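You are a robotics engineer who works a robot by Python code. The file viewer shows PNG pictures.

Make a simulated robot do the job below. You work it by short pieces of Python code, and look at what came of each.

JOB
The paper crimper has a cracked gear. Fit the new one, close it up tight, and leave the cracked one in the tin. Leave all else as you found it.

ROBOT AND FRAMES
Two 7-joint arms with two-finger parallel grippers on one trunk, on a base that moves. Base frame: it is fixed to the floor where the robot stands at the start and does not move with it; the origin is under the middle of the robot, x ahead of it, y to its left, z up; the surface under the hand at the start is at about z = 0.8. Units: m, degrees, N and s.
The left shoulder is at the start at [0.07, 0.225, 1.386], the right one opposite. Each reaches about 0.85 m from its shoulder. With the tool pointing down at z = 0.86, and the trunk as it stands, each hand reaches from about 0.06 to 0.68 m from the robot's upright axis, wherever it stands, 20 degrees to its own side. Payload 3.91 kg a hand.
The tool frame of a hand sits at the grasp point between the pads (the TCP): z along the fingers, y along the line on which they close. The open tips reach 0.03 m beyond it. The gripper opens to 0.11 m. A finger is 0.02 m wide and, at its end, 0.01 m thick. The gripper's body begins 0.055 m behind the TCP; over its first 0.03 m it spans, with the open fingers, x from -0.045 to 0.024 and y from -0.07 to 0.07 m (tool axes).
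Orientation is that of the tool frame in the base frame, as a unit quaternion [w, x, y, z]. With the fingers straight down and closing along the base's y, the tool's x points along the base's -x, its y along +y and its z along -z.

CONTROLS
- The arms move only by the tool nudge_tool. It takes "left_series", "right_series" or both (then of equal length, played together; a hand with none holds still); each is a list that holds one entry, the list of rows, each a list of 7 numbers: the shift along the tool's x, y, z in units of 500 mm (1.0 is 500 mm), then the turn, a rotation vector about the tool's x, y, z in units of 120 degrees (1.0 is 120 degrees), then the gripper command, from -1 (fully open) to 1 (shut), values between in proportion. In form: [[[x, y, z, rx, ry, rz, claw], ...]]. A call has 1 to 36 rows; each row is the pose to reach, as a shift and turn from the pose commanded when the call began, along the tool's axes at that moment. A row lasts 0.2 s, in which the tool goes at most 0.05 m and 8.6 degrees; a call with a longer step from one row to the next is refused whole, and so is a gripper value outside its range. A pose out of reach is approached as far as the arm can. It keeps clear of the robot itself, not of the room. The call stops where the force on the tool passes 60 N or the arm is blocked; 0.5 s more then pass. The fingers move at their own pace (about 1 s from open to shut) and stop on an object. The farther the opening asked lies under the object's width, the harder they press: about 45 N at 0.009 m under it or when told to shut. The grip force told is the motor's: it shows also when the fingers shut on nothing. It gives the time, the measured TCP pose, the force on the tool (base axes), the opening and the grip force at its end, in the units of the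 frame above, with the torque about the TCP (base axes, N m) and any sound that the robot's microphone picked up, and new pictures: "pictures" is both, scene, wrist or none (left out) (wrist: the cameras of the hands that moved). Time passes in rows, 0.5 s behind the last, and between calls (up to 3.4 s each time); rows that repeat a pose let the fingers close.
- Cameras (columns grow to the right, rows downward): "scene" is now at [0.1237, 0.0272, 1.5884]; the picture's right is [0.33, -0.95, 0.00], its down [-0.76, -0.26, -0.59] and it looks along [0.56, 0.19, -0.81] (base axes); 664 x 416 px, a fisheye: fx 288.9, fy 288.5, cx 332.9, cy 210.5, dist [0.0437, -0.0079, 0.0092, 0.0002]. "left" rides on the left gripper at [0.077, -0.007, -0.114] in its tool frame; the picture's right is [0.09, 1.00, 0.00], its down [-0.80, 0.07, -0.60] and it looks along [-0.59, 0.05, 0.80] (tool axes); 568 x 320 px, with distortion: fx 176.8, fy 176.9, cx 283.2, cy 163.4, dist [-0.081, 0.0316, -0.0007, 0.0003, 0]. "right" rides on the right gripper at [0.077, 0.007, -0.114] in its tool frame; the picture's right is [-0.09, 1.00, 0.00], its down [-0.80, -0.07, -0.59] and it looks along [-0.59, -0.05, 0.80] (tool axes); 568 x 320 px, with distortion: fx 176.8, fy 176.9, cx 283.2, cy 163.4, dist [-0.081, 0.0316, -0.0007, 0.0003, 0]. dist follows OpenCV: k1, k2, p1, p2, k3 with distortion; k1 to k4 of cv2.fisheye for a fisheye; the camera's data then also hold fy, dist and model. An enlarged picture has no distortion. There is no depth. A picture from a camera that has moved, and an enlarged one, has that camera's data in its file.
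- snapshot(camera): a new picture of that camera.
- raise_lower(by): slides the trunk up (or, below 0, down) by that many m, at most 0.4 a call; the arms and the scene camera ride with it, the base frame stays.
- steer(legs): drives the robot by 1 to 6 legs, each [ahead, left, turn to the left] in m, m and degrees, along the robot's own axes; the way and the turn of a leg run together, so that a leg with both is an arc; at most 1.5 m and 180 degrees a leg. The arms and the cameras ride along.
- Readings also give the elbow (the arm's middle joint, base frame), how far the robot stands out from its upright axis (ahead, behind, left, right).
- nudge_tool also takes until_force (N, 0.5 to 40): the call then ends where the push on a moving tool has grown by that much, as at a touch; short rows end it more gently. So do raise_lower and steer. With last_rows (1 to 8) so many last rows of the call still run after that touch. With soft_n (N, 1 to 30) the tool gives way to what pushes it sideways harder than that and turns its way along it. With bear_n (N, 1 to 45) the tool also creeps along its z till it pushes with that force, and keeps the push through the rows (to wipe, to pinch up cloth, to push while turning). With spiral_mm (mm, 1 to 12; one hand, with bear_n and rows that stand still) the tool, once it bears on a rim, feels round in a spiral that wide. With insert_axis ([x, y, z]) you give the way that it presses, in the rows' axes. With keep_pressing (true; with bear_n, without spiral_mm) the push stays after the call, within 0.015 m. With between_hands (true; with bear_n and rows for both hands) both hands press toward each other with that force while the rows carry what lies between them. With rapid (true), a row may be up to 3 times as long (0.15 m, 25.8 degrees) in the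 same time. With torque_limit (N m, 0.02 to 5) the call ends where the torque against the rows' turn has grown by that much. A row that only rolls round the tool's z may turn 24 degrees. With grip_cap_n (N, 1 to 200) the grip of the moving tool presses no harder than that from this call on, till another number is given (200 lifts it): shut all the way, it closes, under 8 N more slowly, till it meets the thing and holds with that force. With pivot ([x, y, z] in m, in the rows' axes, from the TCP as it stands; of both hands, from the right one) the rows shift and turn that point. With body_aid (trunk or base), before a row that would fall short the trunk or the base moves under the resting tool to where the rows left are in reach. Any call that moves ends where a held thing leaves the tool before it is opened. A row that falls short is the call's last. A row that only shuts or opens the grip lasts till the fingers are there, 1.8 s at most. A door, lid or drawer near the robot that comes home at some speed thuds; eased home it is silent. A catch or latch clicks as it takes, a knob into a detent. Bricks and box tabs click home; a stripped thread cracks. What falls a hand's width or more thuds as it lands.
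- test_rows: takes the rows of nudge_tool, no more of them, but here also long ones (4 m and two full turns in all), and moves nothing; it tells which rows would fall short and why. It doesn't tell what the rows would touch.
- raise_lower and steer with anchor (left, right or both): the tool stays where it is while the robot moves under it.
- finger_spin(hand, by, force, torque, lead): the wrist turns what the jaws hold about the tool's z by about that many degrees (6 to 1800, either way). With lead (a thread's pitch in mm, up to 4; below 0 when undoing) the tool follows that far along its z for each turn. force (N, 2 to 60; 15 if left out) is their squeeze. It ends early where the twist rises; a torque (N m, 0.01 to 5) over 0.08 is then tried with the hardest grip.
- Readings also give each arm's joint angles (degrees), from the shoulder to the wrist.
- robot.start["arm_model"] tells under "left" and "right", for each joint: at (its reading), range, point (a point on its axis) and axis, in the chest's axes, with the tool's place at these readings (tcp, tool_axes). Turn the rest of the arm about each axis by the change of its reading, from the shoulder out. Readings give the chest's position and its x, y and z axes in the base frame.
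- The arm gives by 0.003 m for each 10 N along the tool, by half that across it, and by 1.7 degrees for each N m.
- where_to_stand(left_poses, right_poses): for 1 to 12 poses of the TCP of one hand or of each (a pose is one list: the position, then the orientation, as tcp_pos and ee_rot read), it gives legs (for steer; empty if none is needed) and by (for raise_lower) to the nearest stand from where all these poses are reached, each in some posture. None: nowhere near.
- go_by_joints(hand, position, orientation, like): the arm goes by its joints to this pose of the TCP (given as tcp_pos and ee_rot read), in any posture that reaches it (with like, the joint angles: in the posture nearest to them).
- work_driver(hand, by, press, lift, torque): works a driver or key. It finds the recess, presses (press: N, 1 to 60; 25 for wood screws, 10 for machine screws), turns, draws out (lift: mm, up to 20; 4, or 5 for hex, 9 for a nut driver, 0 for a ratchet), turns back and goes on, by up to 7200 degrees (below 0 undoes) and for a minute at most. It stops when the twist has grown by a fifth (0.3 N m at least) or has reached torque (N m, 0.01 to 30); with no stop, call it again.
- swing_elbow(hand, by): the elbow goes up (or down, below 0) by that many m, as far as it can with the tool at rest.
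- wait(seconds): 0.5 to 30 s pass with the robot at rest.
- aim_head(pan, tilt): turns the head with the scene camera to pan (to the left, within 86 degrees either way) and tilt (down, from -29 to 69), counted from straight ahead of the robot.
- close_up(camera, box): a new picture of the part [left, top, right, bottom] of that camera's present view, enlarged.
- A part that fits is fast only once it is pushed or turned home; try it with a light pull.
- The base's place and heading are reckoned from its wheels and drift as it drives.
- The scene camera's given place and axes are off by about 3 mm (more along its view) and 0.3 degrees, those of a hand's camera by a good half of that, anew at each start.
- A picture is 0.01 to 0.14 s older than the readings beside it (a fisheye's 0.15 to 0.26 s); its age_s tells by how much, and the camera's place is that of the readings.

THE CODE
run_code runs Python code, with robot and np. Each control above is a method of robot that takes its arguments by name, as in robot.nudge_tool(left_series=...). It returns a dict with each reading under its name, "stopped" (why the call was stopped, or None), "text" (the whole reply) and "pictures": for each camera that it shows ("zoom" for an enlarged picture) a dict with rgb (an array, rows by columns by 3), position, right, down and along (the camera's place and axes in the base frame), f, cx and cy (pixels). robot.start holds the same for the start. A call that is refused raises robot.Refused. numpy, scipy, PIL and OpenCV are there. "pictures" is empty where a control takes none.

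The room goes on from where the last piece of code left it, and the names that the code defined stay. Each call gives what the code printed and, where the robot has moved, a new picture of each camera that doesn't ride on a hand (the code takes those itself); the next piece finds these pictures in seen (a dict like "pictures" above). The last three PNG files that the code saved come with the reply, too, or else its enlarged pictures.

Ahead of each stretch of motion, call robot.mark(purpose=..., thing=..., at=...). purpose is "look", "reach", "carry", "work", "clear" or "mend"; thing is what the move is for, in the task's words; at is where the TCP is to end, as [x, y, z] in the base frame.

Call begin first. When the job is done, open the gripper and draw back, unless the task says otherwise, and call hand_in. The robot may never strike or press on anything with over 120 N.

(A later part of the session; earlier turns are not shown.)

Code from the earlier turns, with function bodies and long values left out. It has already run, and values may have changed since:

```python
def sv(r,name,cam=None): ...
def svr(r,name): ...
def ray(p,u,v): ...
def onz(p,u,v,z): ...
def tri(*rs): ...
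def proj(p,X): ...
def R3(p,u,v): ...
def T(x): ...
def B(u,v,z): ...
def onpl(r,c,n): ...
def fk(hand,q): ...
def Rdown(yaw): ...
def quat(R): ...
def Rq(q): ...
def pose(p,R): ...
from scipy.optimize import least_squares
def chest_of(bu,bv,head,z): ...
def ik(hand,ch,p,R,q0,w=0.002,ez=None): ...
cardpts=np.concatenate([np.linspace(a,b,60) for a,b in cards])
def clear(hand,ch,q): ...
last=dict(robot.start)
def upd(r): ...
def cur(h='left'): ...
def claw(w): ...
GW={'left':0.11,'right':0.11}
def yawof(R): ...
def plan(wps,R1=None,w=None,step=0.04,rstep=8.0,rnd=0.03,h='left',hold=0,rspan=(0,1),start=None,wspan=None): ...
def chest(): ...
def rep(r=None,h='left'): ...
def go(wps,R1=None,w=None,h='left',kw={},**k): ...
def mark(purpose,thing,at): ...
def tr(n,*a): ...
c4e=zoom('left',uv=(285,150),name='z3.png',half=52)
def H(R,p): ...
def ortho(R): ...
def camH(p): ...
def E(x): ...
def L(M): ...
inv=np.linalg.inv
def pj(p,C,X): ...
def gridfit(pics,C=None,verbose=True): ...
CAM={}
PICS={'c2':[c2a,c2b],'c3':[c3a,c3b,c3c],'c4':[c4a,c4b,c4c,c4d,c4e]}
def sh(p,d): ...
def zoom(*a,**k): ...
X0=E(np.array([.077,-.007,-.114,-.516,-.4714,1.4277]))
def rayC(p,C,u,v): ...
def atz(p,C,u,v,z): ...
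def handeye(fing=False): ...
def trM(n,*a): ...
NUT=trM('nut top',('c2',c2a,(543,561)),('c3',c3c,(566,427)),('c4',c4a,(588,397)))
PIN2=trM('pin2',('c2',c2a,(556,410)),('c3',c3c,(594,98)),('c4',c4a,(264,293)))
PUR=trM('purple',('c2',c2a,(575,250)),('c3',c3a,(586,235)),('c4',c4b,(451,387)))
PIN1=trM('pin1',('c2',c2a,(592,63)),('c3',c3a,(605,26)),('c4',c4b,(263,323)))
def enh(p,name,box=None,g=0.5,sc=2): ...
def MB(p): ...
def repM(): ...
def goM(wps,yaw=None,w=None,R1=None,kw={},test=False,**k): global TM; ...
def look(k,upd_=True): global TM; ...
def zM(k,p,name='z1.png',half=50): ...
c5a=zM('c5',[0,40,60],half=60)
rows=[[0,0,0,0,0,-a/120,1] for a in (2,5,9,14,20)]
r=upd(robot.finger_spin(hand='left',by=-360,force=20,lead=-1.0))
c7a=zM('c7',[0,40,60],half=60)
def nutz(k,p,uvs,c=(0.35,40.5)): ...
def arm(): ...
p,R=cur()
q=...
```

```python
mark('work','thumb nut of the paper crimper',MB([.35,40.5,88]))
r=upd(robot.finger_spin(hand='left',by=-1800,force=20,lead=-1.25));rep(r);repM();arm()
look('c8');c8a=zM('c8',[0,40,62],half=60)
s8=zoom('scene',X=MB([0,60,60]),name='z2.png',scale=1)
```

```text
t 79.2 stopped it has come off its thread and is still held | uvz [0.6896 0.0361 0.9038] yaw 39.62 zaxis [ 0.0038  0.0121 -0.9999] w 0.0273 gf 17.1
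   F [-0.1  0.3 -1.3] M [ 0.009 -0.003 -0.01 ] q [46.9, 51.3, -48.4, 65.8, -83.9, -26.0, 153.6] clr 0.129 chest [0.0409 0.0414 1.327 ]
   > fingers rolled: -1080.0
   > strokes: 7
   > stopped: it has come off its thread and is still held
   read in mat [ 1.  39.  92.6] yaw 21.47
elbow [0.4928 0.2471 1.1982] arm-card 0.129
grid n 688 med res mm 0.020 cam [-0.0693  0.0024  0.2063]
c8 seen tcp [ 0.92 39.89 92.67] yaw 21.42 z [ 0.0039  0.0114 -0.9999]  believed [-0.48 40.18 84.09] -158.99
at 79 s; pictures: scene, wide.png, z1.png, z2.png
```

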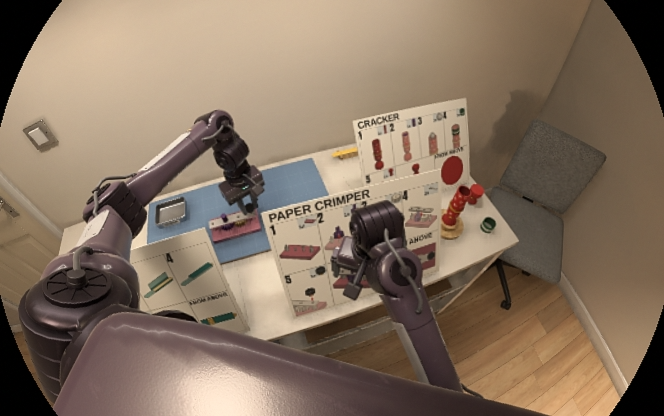

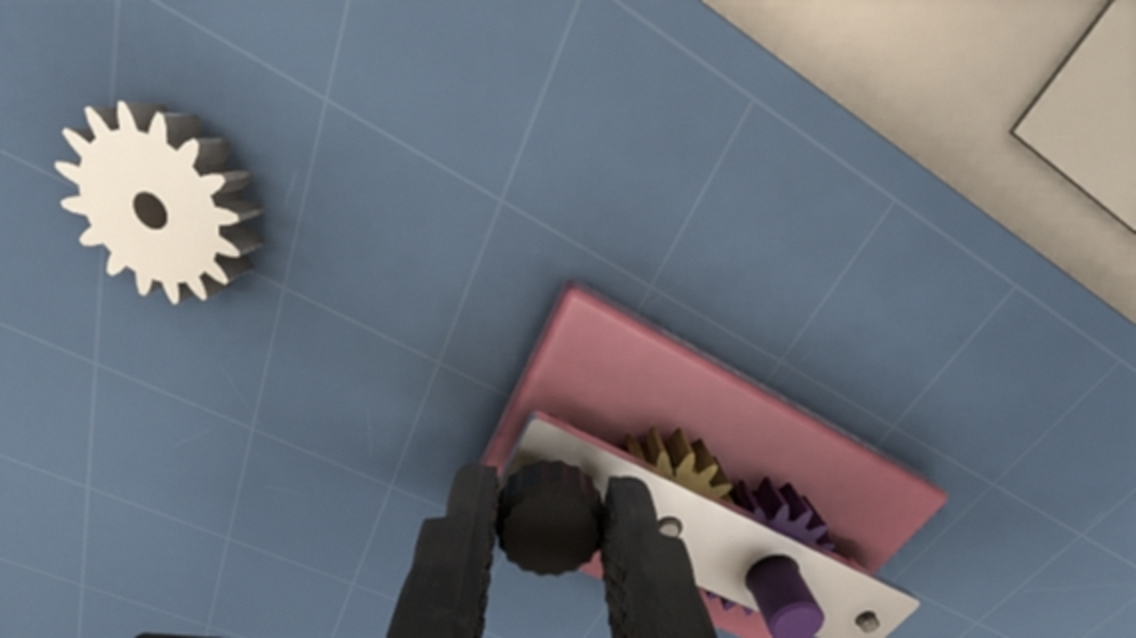

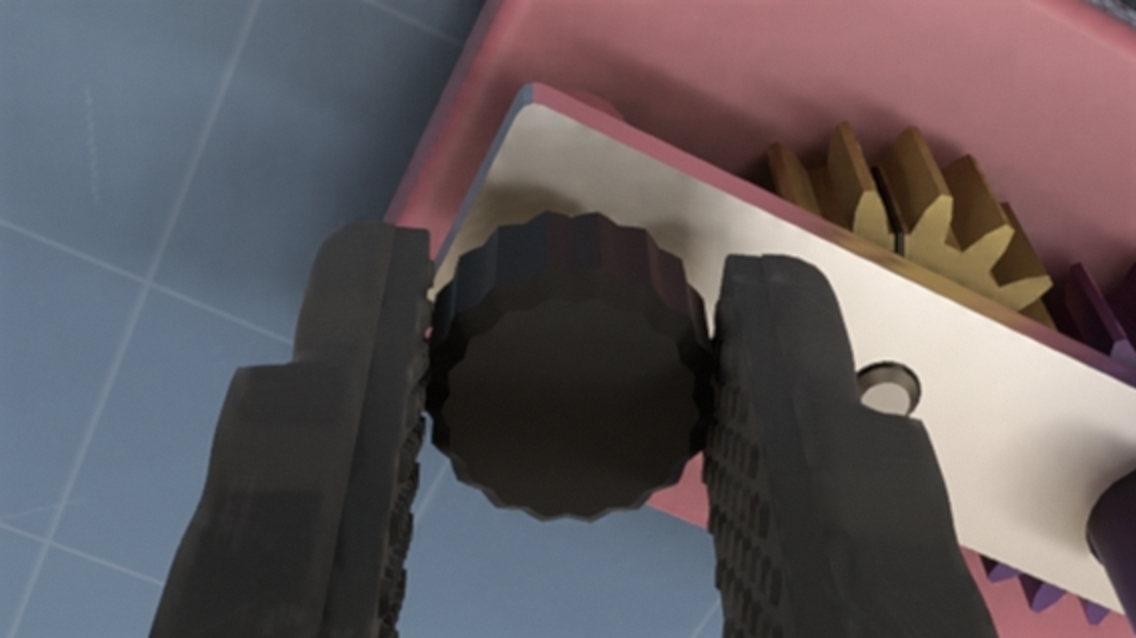

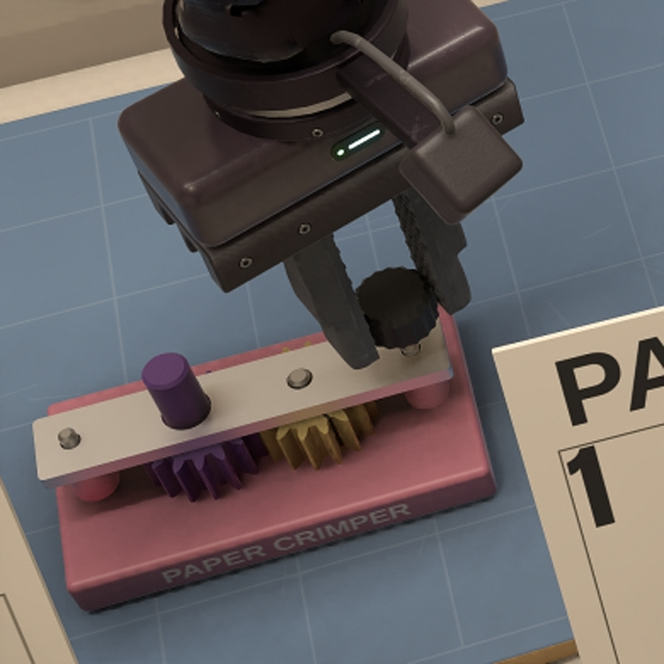

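```python
X,Y=handeye(True);DX=inv(X0)@X
for uv in [(292,62),(865,108),(824,320)]: print(uv,atz(c4e,X,*uv,.03)*1000)
TM=CAM['c8']@inv(X);print(TM[:3,3]*1000)
def circ(p,C,uvs,r,z0):
    def f(x): return [np.linalg.norm(atz(p,C,*uv,x[2]/1000)[:2]*1000-x[:2])-r for uv in uvs]
    c0=np.mean([atz(p,C,*uv,z0/1000) for uv in uvs],0)*1000
    s=least_squares(f,c0);return s.x,s.fun.round(2)
for z in (14,15,16,17):
    pts=np.array([atz(c8a,X,*uv,z/1000) for uv in [(548,299),(591,299),(547,521),(590,522)]])*1000
    print(z,pts.mean(0),np.linalg.norm(pts-pts.mean(0),axis=1))
def worst(pm,yaw):
    q=np.array(last['left_joint angles']);q[6]=60
    R=Y[:3,:3]@Rdown(yaw)
    q,e=ik('left',chest(),MB(pm),R,q);cl,W=clear('left',chest(),q);print(pm,'near',q.round(0),round(e,2),round(cl,3),W[1])
    q,e=ik('left',chest(),MB(pm),R,q,ez=1.1);cl,W=clear('left',chest(),q);print('     low ',q.round(0),round(e,2),round(cl,3),W[1])
for pm in ([20,-15,37],[0,100,70],[85,100,30],[0,80,52],[-9.5,-79.6,33],[120,305,35]): worst(pm,-90)
se=zoom('scene',uv=(130,190),name='z1.png',scale=1,half=100)
for x in clear('left',chest(),last['left_joint angles'])[1][:3]:
    b=B(*x);print(proj(se,b),(b-se['position'])@se['along'],se['f'])
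```

```text
dX [ 0.8721 -1.1118 -0.1384] [ 0.0355 -0.227  -0.1516] dY [-0.6609  0.1064  0.0869] [ 0.0905 -0.0146  0.0164] rms 0.663529485122011
(292, 62) [ 10.1024 -23.5559  30.    ]
(865, 108) [10.2729 23.5391 30.    ]
(824, 320) [-10.3816  23.7605  30.    ]
[ 0.6635 39.7381 92.8766]
14 [ 0.5201 -0.0831 14.    ] [11.965  11.962  11.9364 12.0514]
15 [-0.0836 -0.0205 15.    ] [12.0583 12.0554 12.0295 12.1455]
16 [-0.6872  0.0422 16.    ] [12.1517 12.1487 12.1227 12.2395]
17 [-1.2909  0.1048 17.    ] [12.2451 12.2421 12.2158 12.3336]
[20, -15, 37] near [ 52.  36. -52.  40. -74. -29.  29.] 0.0 0.104 [0.4971 0.1646 1.1828]
     low  [ 33.  19.  10.  48. -61. -78. -10.] 0.0 0.023 [0.4292 0.1428 1.1007]
[0, 100, 70] near [ 40.  58. -46.  67. -78. -21.  35.] 0.0 0.123 [0.4825 0.2853 1.2036]
     low  [ 32.  53. -29.  65. -83. -31.  31.] 0.07 0.1 [0.4694 0.2785 1.1751]
[85, 100, 30] near [ 66.  34. -99.  15. -64.  16.  25.] 0.0 0.137 [0.5118 0.1385 1.2182]
     low  [  65.   28. -104.    3.  -64.   23.   22.] 0.11 0.127 [0.5012 0.1079 1.2059]
[0, 80, 52] near [ 41.  54. -48.  63. -76. -23.  34.] 0.0 0.111 [0.4846 0.2664 1.1923]
     low  [ 30.  45. -21.  60. -83. -41.  26.] 0.06 0.074 [0.4614 0.2532 1.1492]
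[-9.5, -79.6, 33] near [ 54.  28. -54.  39. -73. -31.  34.] 0.0 0.103 [0.4904 0.1262 1.1777]
     low  [ 35.  15.   3.  48. -60. -78.  -3.] 0.0 0.055 [0.4235 0.1163 1.1007]
[120, 305, 35] near [ 47.  44.  31.   7.  -5. -67. -99.] 0.01 0.105 [0.4963 0.2323 1.1948]
     low  [  44.   41.   35.   13.    0.  -70. -103.] 0.41 0.092 [0.4896 0.228  1.1804]
[247.5625 709.6742] 0.17047664684383168 499.2
[392.1072 400.5635] 0.4021394067759715 499.2
[624.0938 235.8634] 0.5872273901688948 499.2
at 79 s; pictures: z1.png
```

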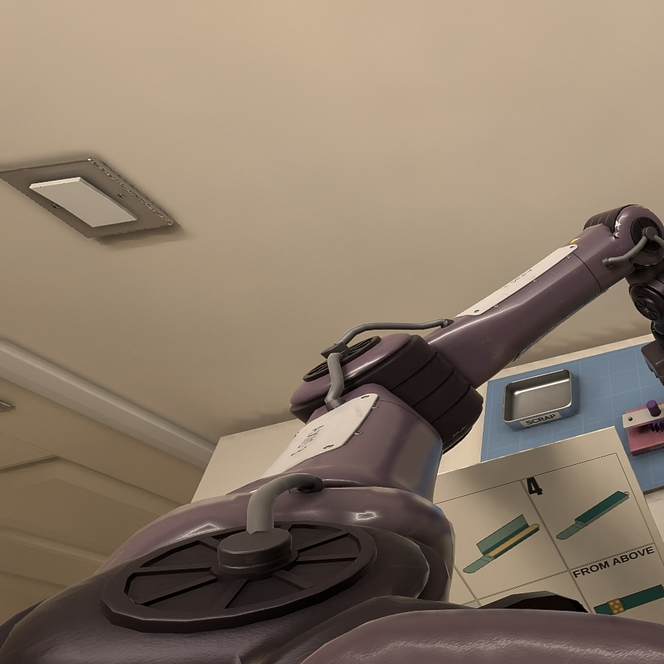

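```python
NP=[15,-15]
mark('carry','thumb nut, to the mat beside the crimper',MB(NP+[37]))
r=upd(robot.swing_elbow(hand='left',by=0.11));rep(r);repM();arm()
look('c9')
GW['left']=0.0
goM([[.5,40,108],[15,-15,100],[15,-15,42]],yaw=-90,test=True)
```

```text
t 81.4 stopped None | uvz [0.6893 0.0361 0.9038] yaw 39.62 zaxis [ 0.0019  0.01   -0.9999] w 0.0268 gf 34.1
   F [-0.2 -0.2 -0.2] M [-0.029 -0.022 -0.04 ] q [87.8, 53.9, -119.0, 74.0, -60.3, 6.2, 172.3] clr 0.172 chest [0.0422 0.0414 1.3267]
   read in mat [ 0.4 39.5 92.7] yaw 21.43
elbow [0.5264 0.2312 1.3111] arm-card 0.19
grid n 694 med res mm 0.020 cam [-0.0694  0.0024  0.2065]
c9 seen tcp [ 0.33 39.74 92.91] yaw 21.41 z [ 0.0015  0.0122 -0.9999]  believed [ 0.66 39.74 92.88] 21.41
16 every row is in reach
at 81 s; pictures: scene, wide.png
```

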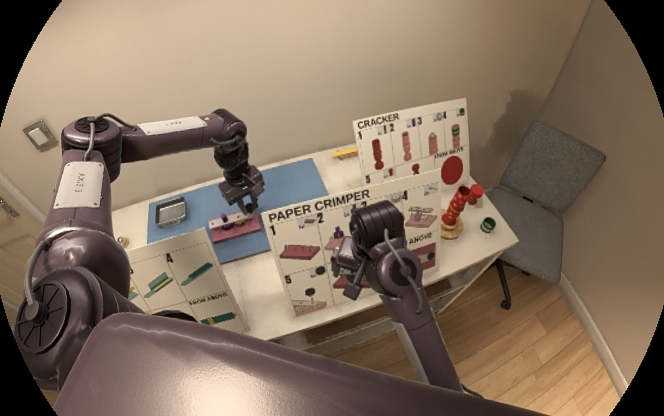

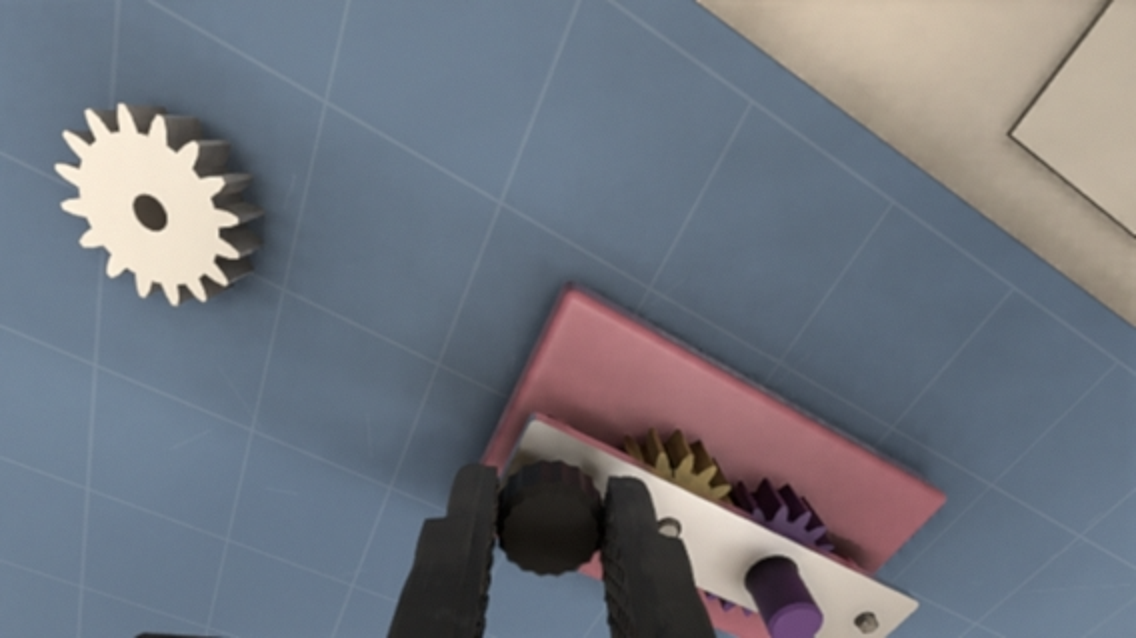

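```python
r=goM([[.4,39.8,112],[15,-15,104],[15,-15,42]],yaw=-45,rnd=.012,step=.022,rspan=(.08,.95))
r=goM([[15,-15,35]],step=.002,kw=dict(until_force=2.0));arm()
look('c10');c10a=zM('c10',[0,45,45],half=70)
s8=zoom('scene',X=MB([0,60,50]),name='z2.png',scale=2)
```

```text
t 84.3 stopped None | uvz [ 0.702  -0.019   0.8525] yaw -26.71 zaxis [ 0.0055  0.0012 -1.    ] w 0.0268 gf 34.5
   F [ 0.4  0.4 -0.1] M [ 0.013  0.006 -0.01 ] q [82.1, 38.8, -124.5, 57.9, -52.0, 13.7, 109.6] clr 0.158 chest [0.0401 0.0411 1.3263]
   > left joints allow a turn about the tool's z of: [290.0, -80.0]
   read in mat [ 13.8 -15.4  41.4] yaw -44.90
t 85.7 stopped stopped in row 5 (left hand): the force on the tool changed by as much as was asked; the commanded pose now lies on the row's line, as far along as the tool got | uvz [ 0.7021 -0.0183  0.8497] yaw -26.71 zaxis [ 0.0072  0.0002 -1.    ] w 0.0268 gf 34.8
   F [ 0.7 -0.5  1.2] M [-0.022 -0.035  0.05 ] q [81.5, 38.6, -124.4, 57.2, -51.7, 13.8, 109.4] clr 0.156 chest [0.0399 0.041  1.3262]
   > left joints allow a turn about the tool's z of: [290.0, -80.0]
   > stopped in row 5 (left hand): the force on the tool changed by as much as was asked; the commanded pose now lies on the row's line, as far along as the tool got
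   read in mat [ 14.  -14.7  38.6] yaw -44.90
elbow [0.5273 0.1518 1.2785] arm-card 0.156
grid n 343 med res mm 0.021 cam [-0.0465  0.0342  0.1522]
c10 seen tcp [ 14.84 -15.11  38.31] yaw -44.97 z [ 0.0045  0.0001 -1.    ]  believed [ 15. -15.  35.] -45.00
at 86 s; pictures: scene, wide.png, z1.png, z2.png
```

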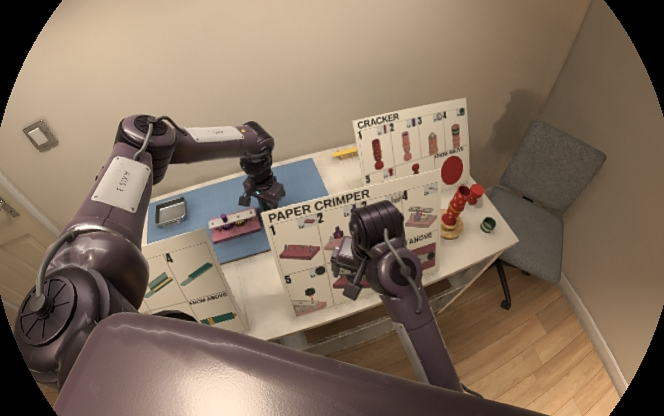

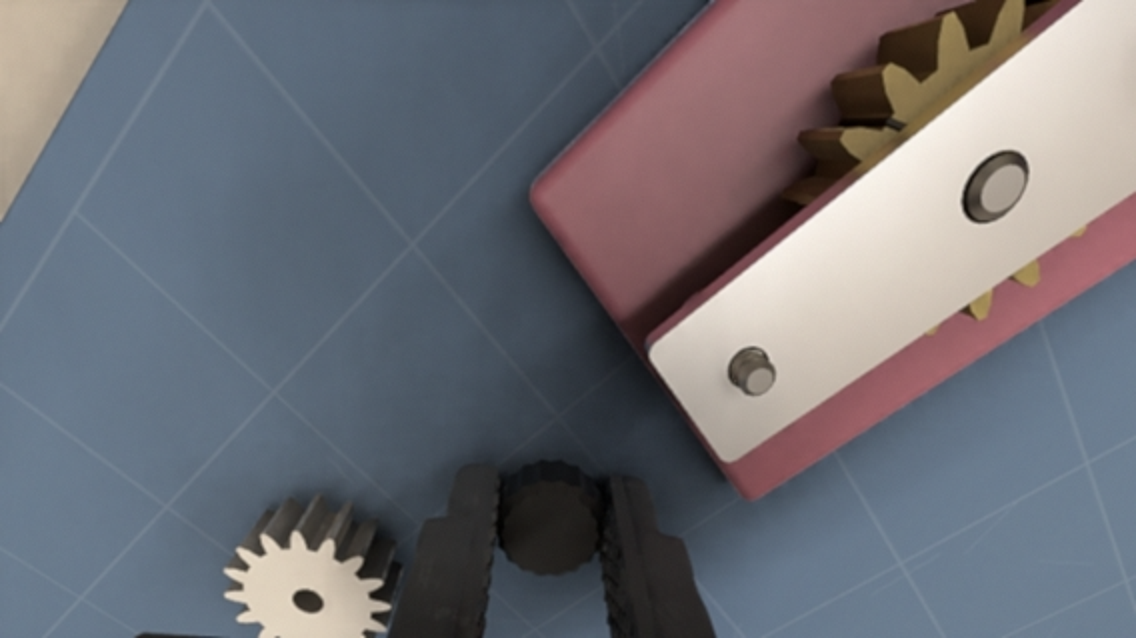

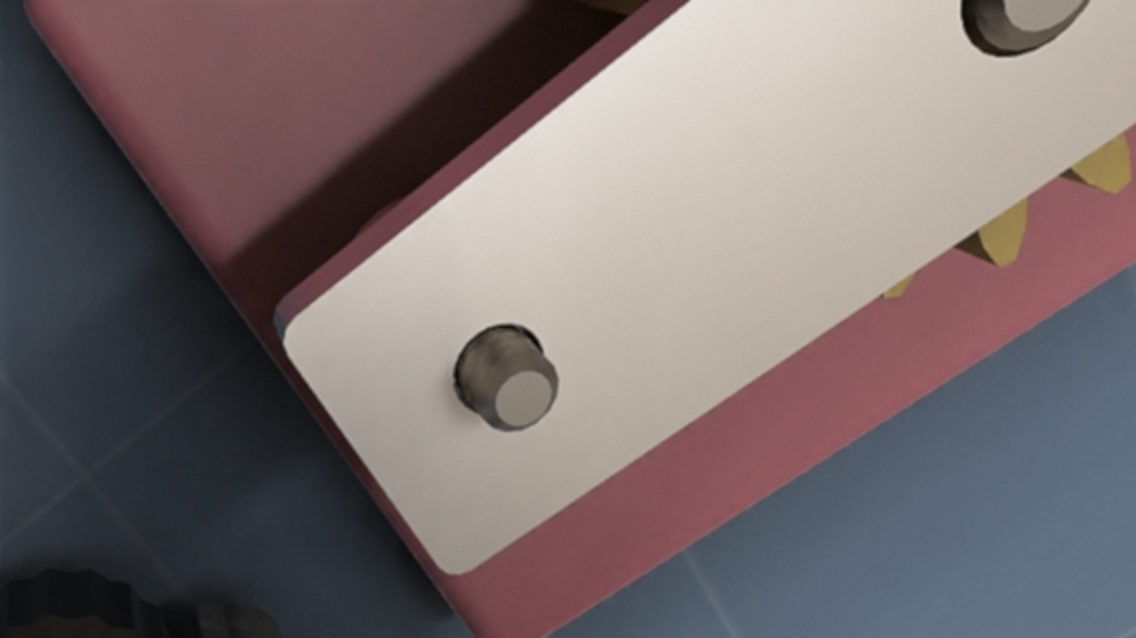

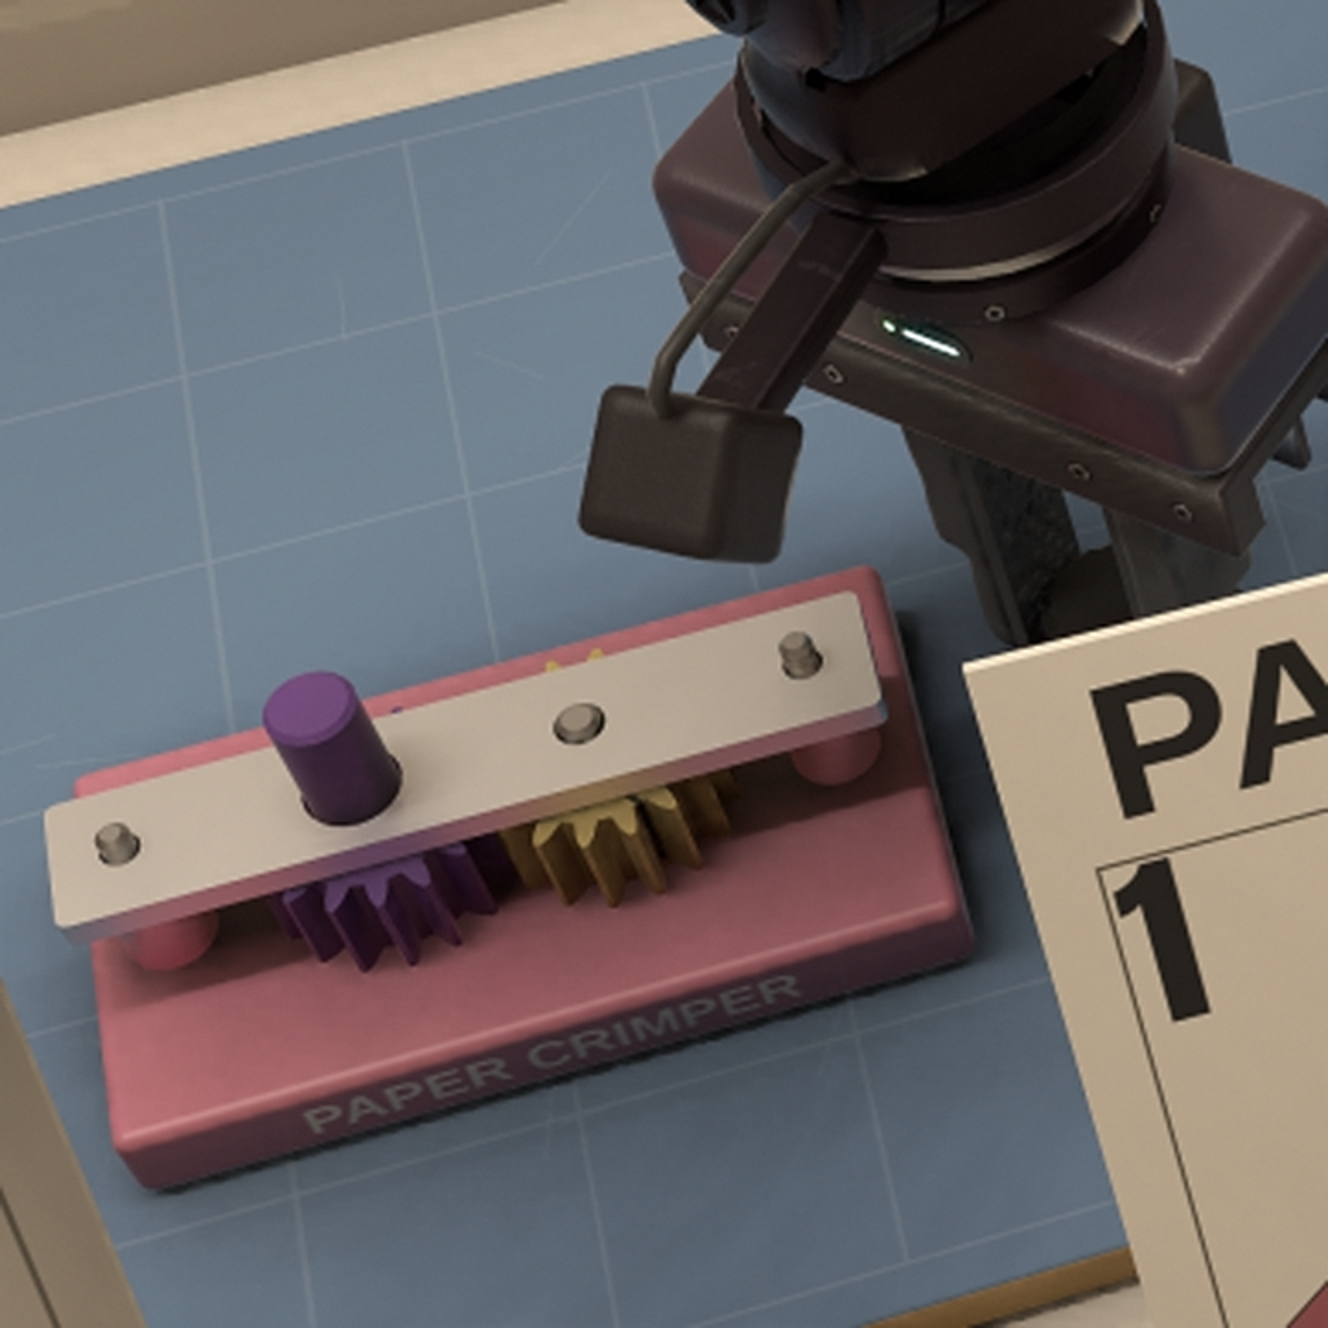

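```python
def atx(p,C,u,v,x):
    o,d=rayC(p,C,u,v);return o+d*(x-o[0])/d[0]
e=atz(c5a,CAM['c5'],200,78,.045);print('edge',e*1000,atx(c5a,CAM['c5'],200,54,e[0])*1000,atz(c5a,CAM['c5'],50,315,.045)*1000)
print('stud',atx(c10a,CAM['c10'],523,399,.00035)*1000,'hole',atz(c10a,CAM['c10'],498,371,.045)*1000)
_plan=plan
def plan(wps,R1=None,w=None,pre=None,**k):
    rows=_plan(wps,R1,w,**k)
    if pre is not None: rows=[[0,0,0,0,0,0,claw(pre)]]+rows
    return rows
mark('reach','bridge plate of the paper crimper',MB([.35,100.5,70]))
r=goM([[15,-15,106],[.35,100.5,112],[.35,100.5,84]],yaw=-90,w=.040,pre=.040,rnd=.022,step=.03,rspan=(.15,.85));arm()
look('c11');c11a=zM('c11',[0,110,48],half=90);c11b=zM('c11',[0,160,48],half=50,name='z2.png')
```

```text
edge [14.3935 77.3128 45.    ] [14.3935 78.3511 39.1232] [-13.5221  93.6862  45.    ]
stud [ 0.35   40.4149 52.181 ] hole [ 0.4878 40.4045 45.    ]
t 89.6 stopped None | uvz [0.6901 0.0979 0.8979] yaw -71.52 zaxis [-0.0016 -0.0012 -1.    ] w 0.0398 gf 0.1
   F [0.4 0.3 0.4] M [ 0.012 -0.025  0.05 ] q [89.7, 62.2, -123.5, 77.2, -56.7, 6.9, 56.0] clr 0.172 chest [0.0395 0.0413 1.3274]
   > left joints allow a turn about the tool's z of: [230.0, -120.0]
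   read in mat [  0.3 101.2  86.8] yaw -89.71
elbow [0.5176 0.2708 1.3162] arm-card 0.181
grid n 497 med res mm 0.020 cam [-0.0072  0.1793  0.2001]
c11 seen tcp [  0.86 101.38  86.03] yaw -89.81 z [-0.0029 -0.0009 -1.    ]  believed [  0.35 100.5   84.  ] -90.00
at 90 s; pictures: scene, wide.png, z1.png, z2.png
```

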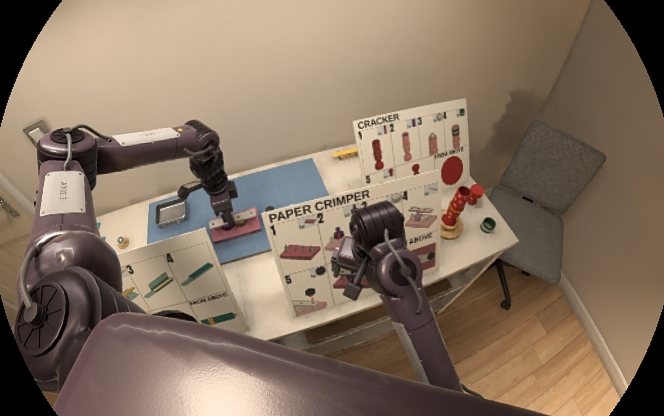

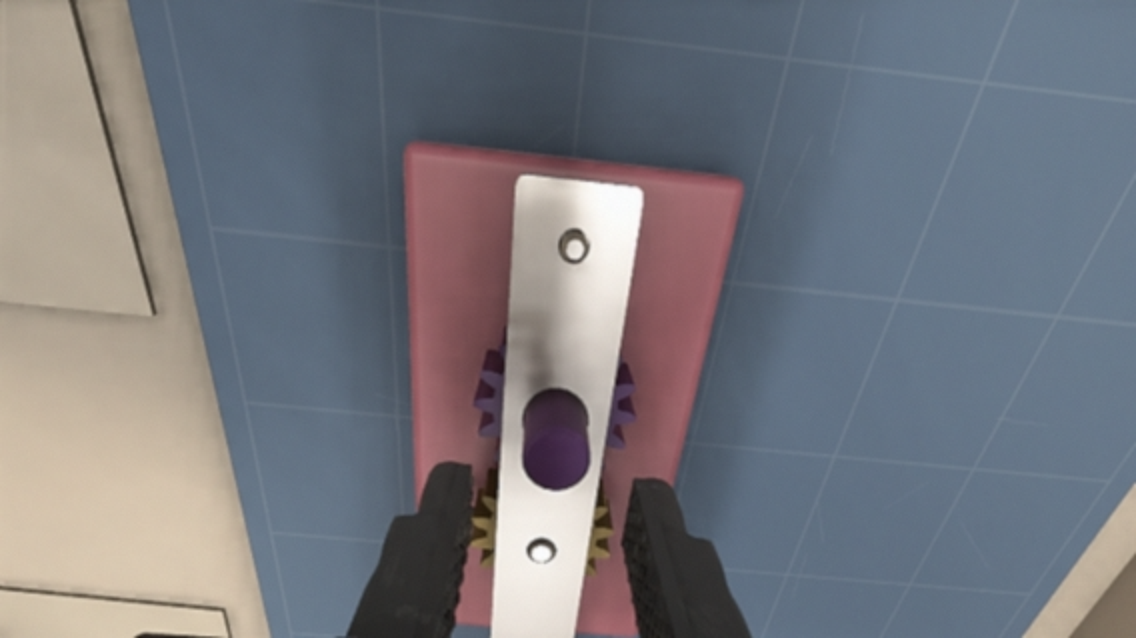

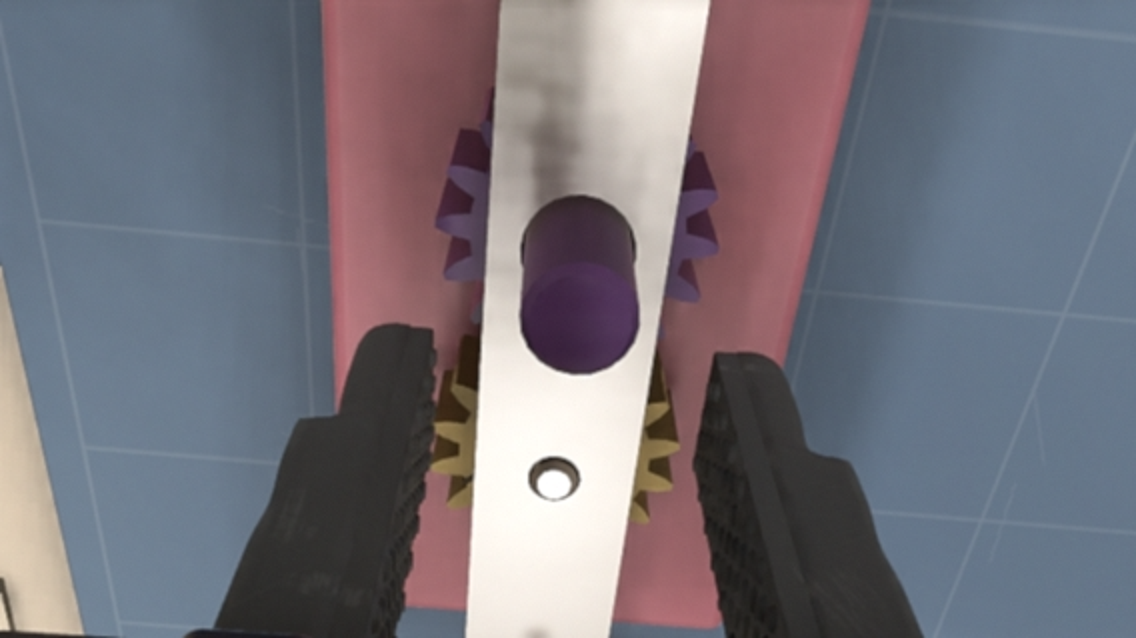

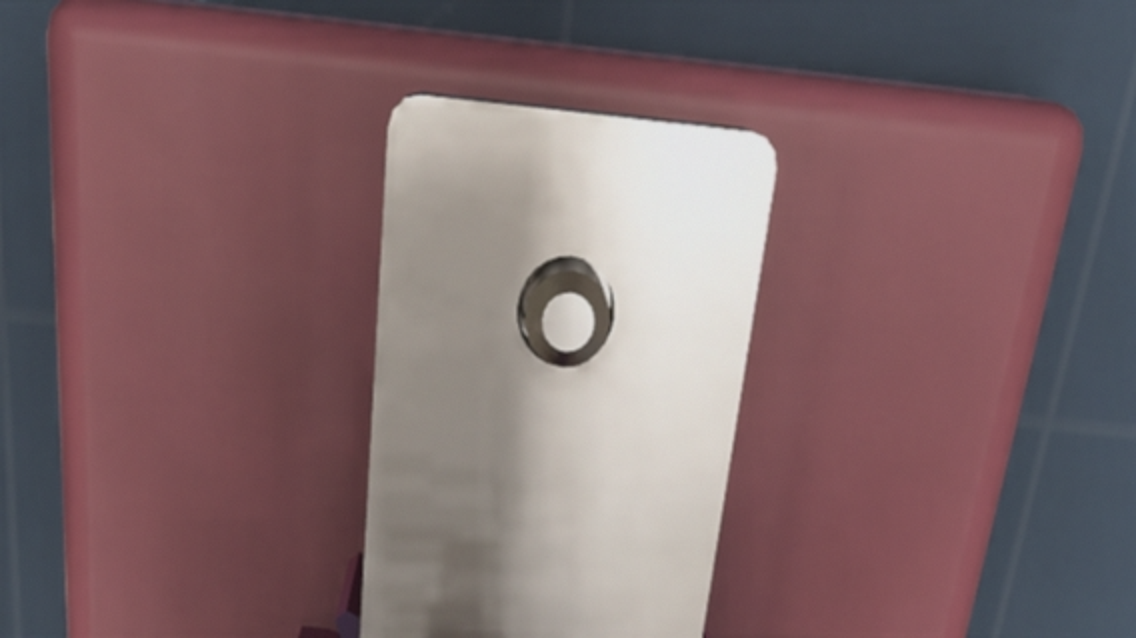

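```python
look('c11')
for uv in [(499,50),(473,500),(702,50),(628,500)]: print(atz(c11a,CAM['c11'],*uv,.045)*1000)
r=goM([[.4,100.5,69.8]],yaw=-90.05,step=.008,hold=1)
look('c12',False)
```

```text
grid n 497 med res mm 0.021 cam [-0.0072  0.1793  0.2001]
c11 seen tcp [  0.85 101.39  86.03] yaw -89.81 z [-0.0029 -0.0009 -1.    ]  believed [  0.86 101.38  86.03] -89.81
[-12.9989 147.3092  45.    ]
[-13.1587  74.6989  45.    ]
[ 14.0015 149.8329  45.    ]
[13.6611 77.2961 45.    ]
t 91.3 stopped None | uvz [0.6902 0.0983 0.8785] yaw -72.18 zaxis [-0.0061 -0.0018 -1.    ] w 0.0398 gf 0.1
   F [ 0.7  0.6 -0.5] M [-0.031  0.032  0.01 ] q [86.9, 60.6, -123.4, 75.3, -54.4, 7.2, 55.8] clr 0.170 chest [0.0396 0.0413 1.3274]
   > left joints allow a turn about the tool's z of: [230.0, -120.0]
   read in mat [  0.4 101.7  67.4] yaw -90.37
grid n 425 med res mm 0.018 cam [-0.0073  0.1781  0.1827]
c12 seen tcp [ -0.1  100.12  68.59] yaw -90.26 z [-0.0046 -0.0009 -1.    ]  believed [  0.4 100.5  69.8] -90.05
at 91 s; pictures: scene, wide.png
```

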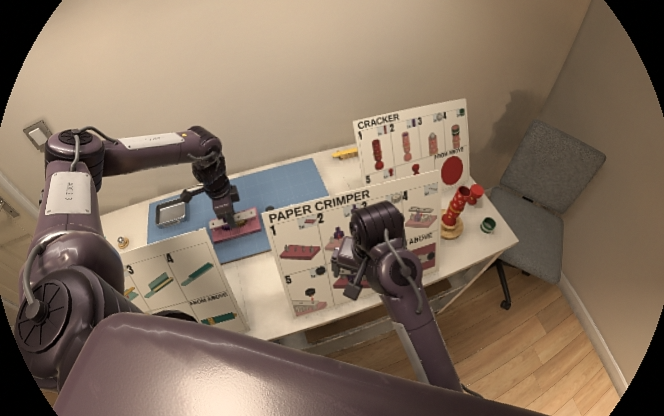

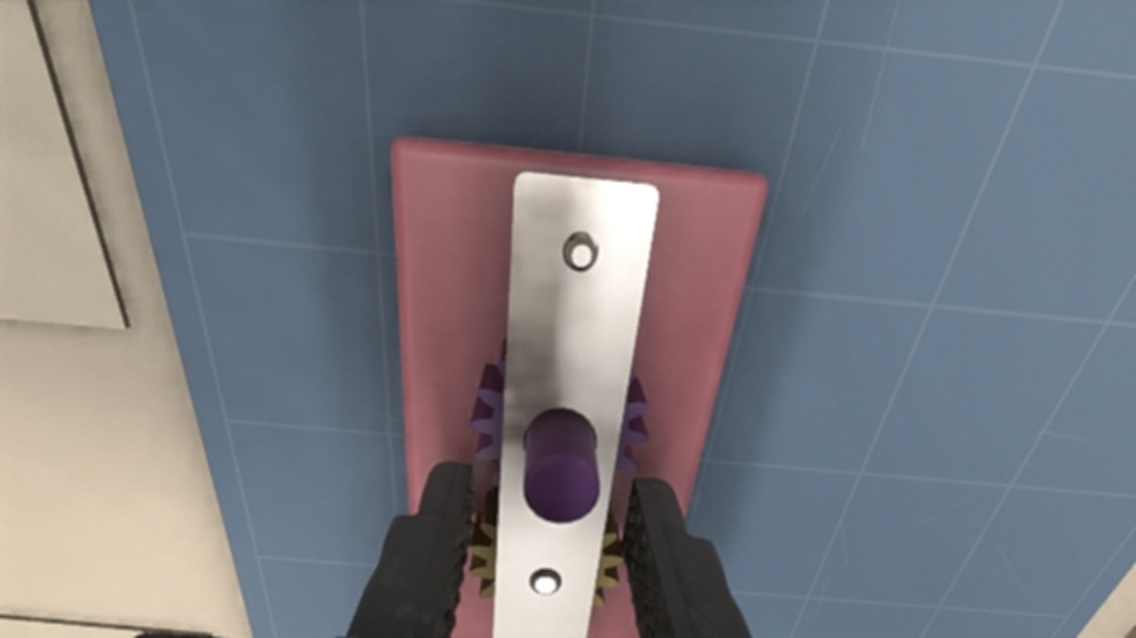

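```python
TM=CAM['c12']@inv(X)
def grip(p,yaw,cap,n=3):
    global TM
    R1=Rdown(yaw);W=np.array(p)/1000
    rows=plan([W],R1,None,start=(TM[:3,3],TM[:3,:3]),step=.008)
    rows+= [rows[-1][:6]+[1.0]]*n
    r=upd(robot.nudge_tool(left_series=[rows],grip_cap_n=cap));GW['left']=0.0
    TM=H(R1,W);rep(r);repM();return r
r=grip([.35,100.3,69.8],-90.1,30)
look('c13',False);c13a=zM('c13',[0,110,48],half=90);c13b=zM('c13',[0,160,48],half=50,name='z2.png')
```

```text
t 92.8 stopped None | uvz [0.6907 0.0968 0.88  ] yaw -72.02 zaxis [ 0.0016  0.0011 -1.    ] w 0.0262 gf 26.8
   F [-0.2  0.1  0.8] M [-0.013 -0.038  0.02 ] q [87.0, 60.7, -123.3, 75.6, -54.6, 6.6, 56.0] clr 0.170 chest [0.0395 0.0414 1.3274]
   > left_mean force: [-0.61, 0.13, 0.35]
   > right_mean force: [-0.23, 0.11, 0.2]
   > left joints allow a turn about the tool's z of: [230.0, -120.0]
   read in mat [  1.  100.2  68.9] yaw -90.21
grid n 441 med res mm 0.021 cam [-0.0078  0.1779  0.1839]
c13 seen tcp [  0.17 100.39  69.48] yaw -90.23 z [ 0.0015  0.0038 -1.    ]  believed [  0.35 100.3   69.8 ] -90.10
at 93 s; pictures: scene, wide.png, z1.png, z2.png
```

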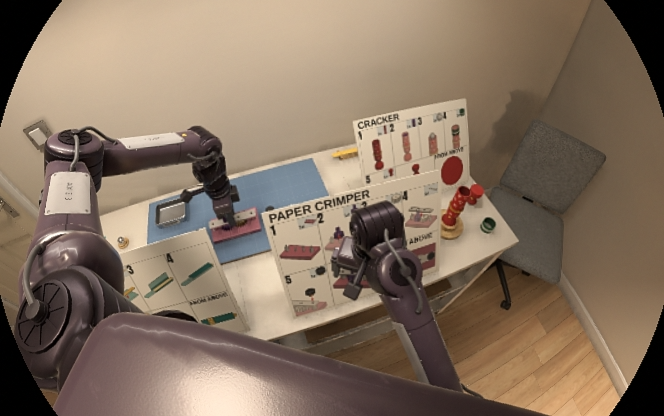

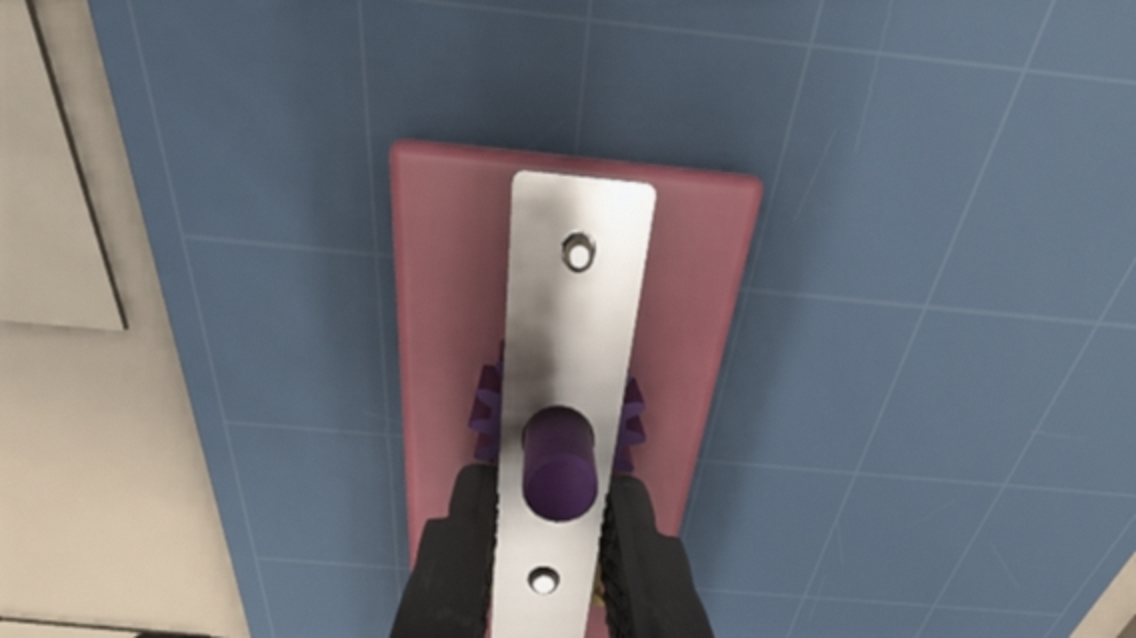

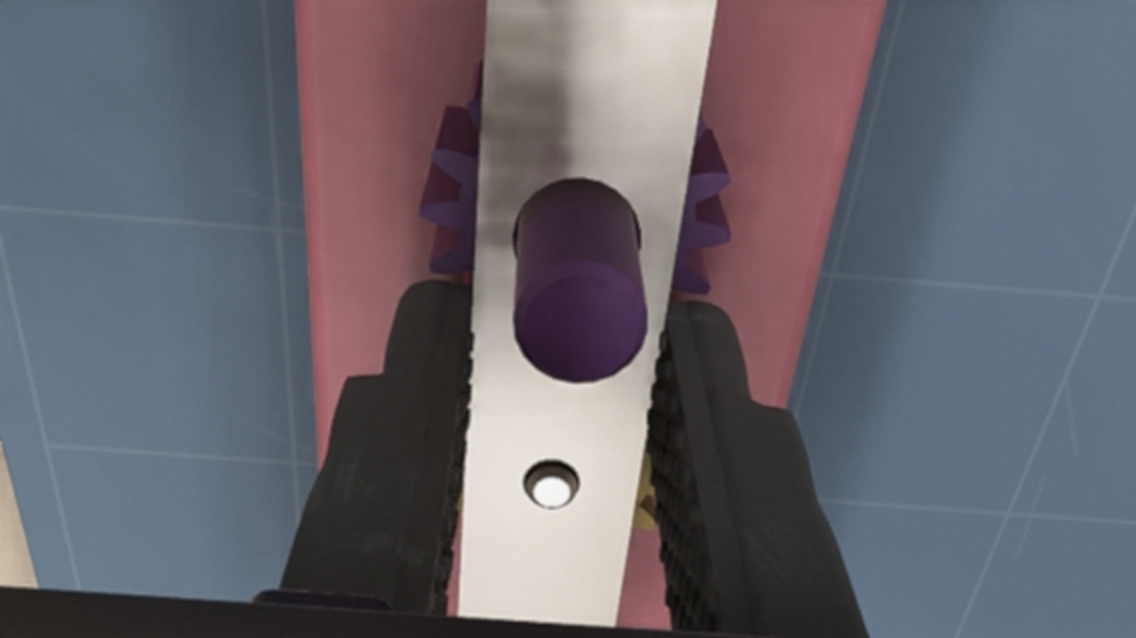

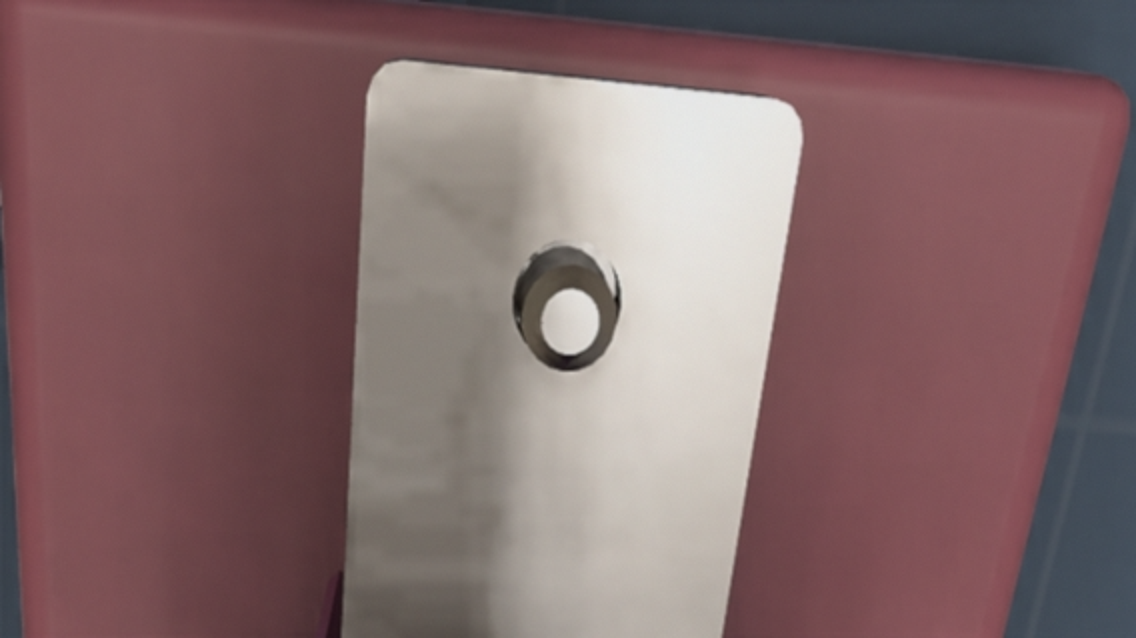

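```python
PP=[74,100.3]
mark('carry','bridge plate, to the mat behind the crimper',MB(PP+[31]))
r=goM([[.35,100.3,108]],step=.005,kw=dict(until_force=6))
look('c14',False);c14a=zM('c14',[0,110,60],half=110)
s8=zoom('scene',X=MB([0,100,50]),name='z2.png',scale=1)
```

```text
t 95.2 stopped None | uvz [0.6897 0.0967 0.9199] yaw -72.02 zaxis [ 0.0016  0.0011 -1.    ] w 0.0262 gf 26.6
   F [ 0.1 -1.   0. ] M [-0.032  0.    -0.03 ] q [92.1, 64.1, -121.7, 79.8, -60.7, 5.6, 55.4] clr 0.170 chest [0.0396 0.0415 1.3274]
   > left joints allow a turn about the tool's z of: [230.0, -120.0]
   read in mat [ -0.1 100.1 108.8] yaw -90.21
grid n 564 med res mm 0.021 cam [-0.0078  0.1778  0.2229]
c14 seen tcp [  0.11 100.29 108.5 ] yaw -90.24 z [ 0.0012  0.0036 -1.    ]  believed [  0.35 100.3  108.  ] -90.10
at 95 s; pictures: scene, wide.png, z1.png, z2.png
```

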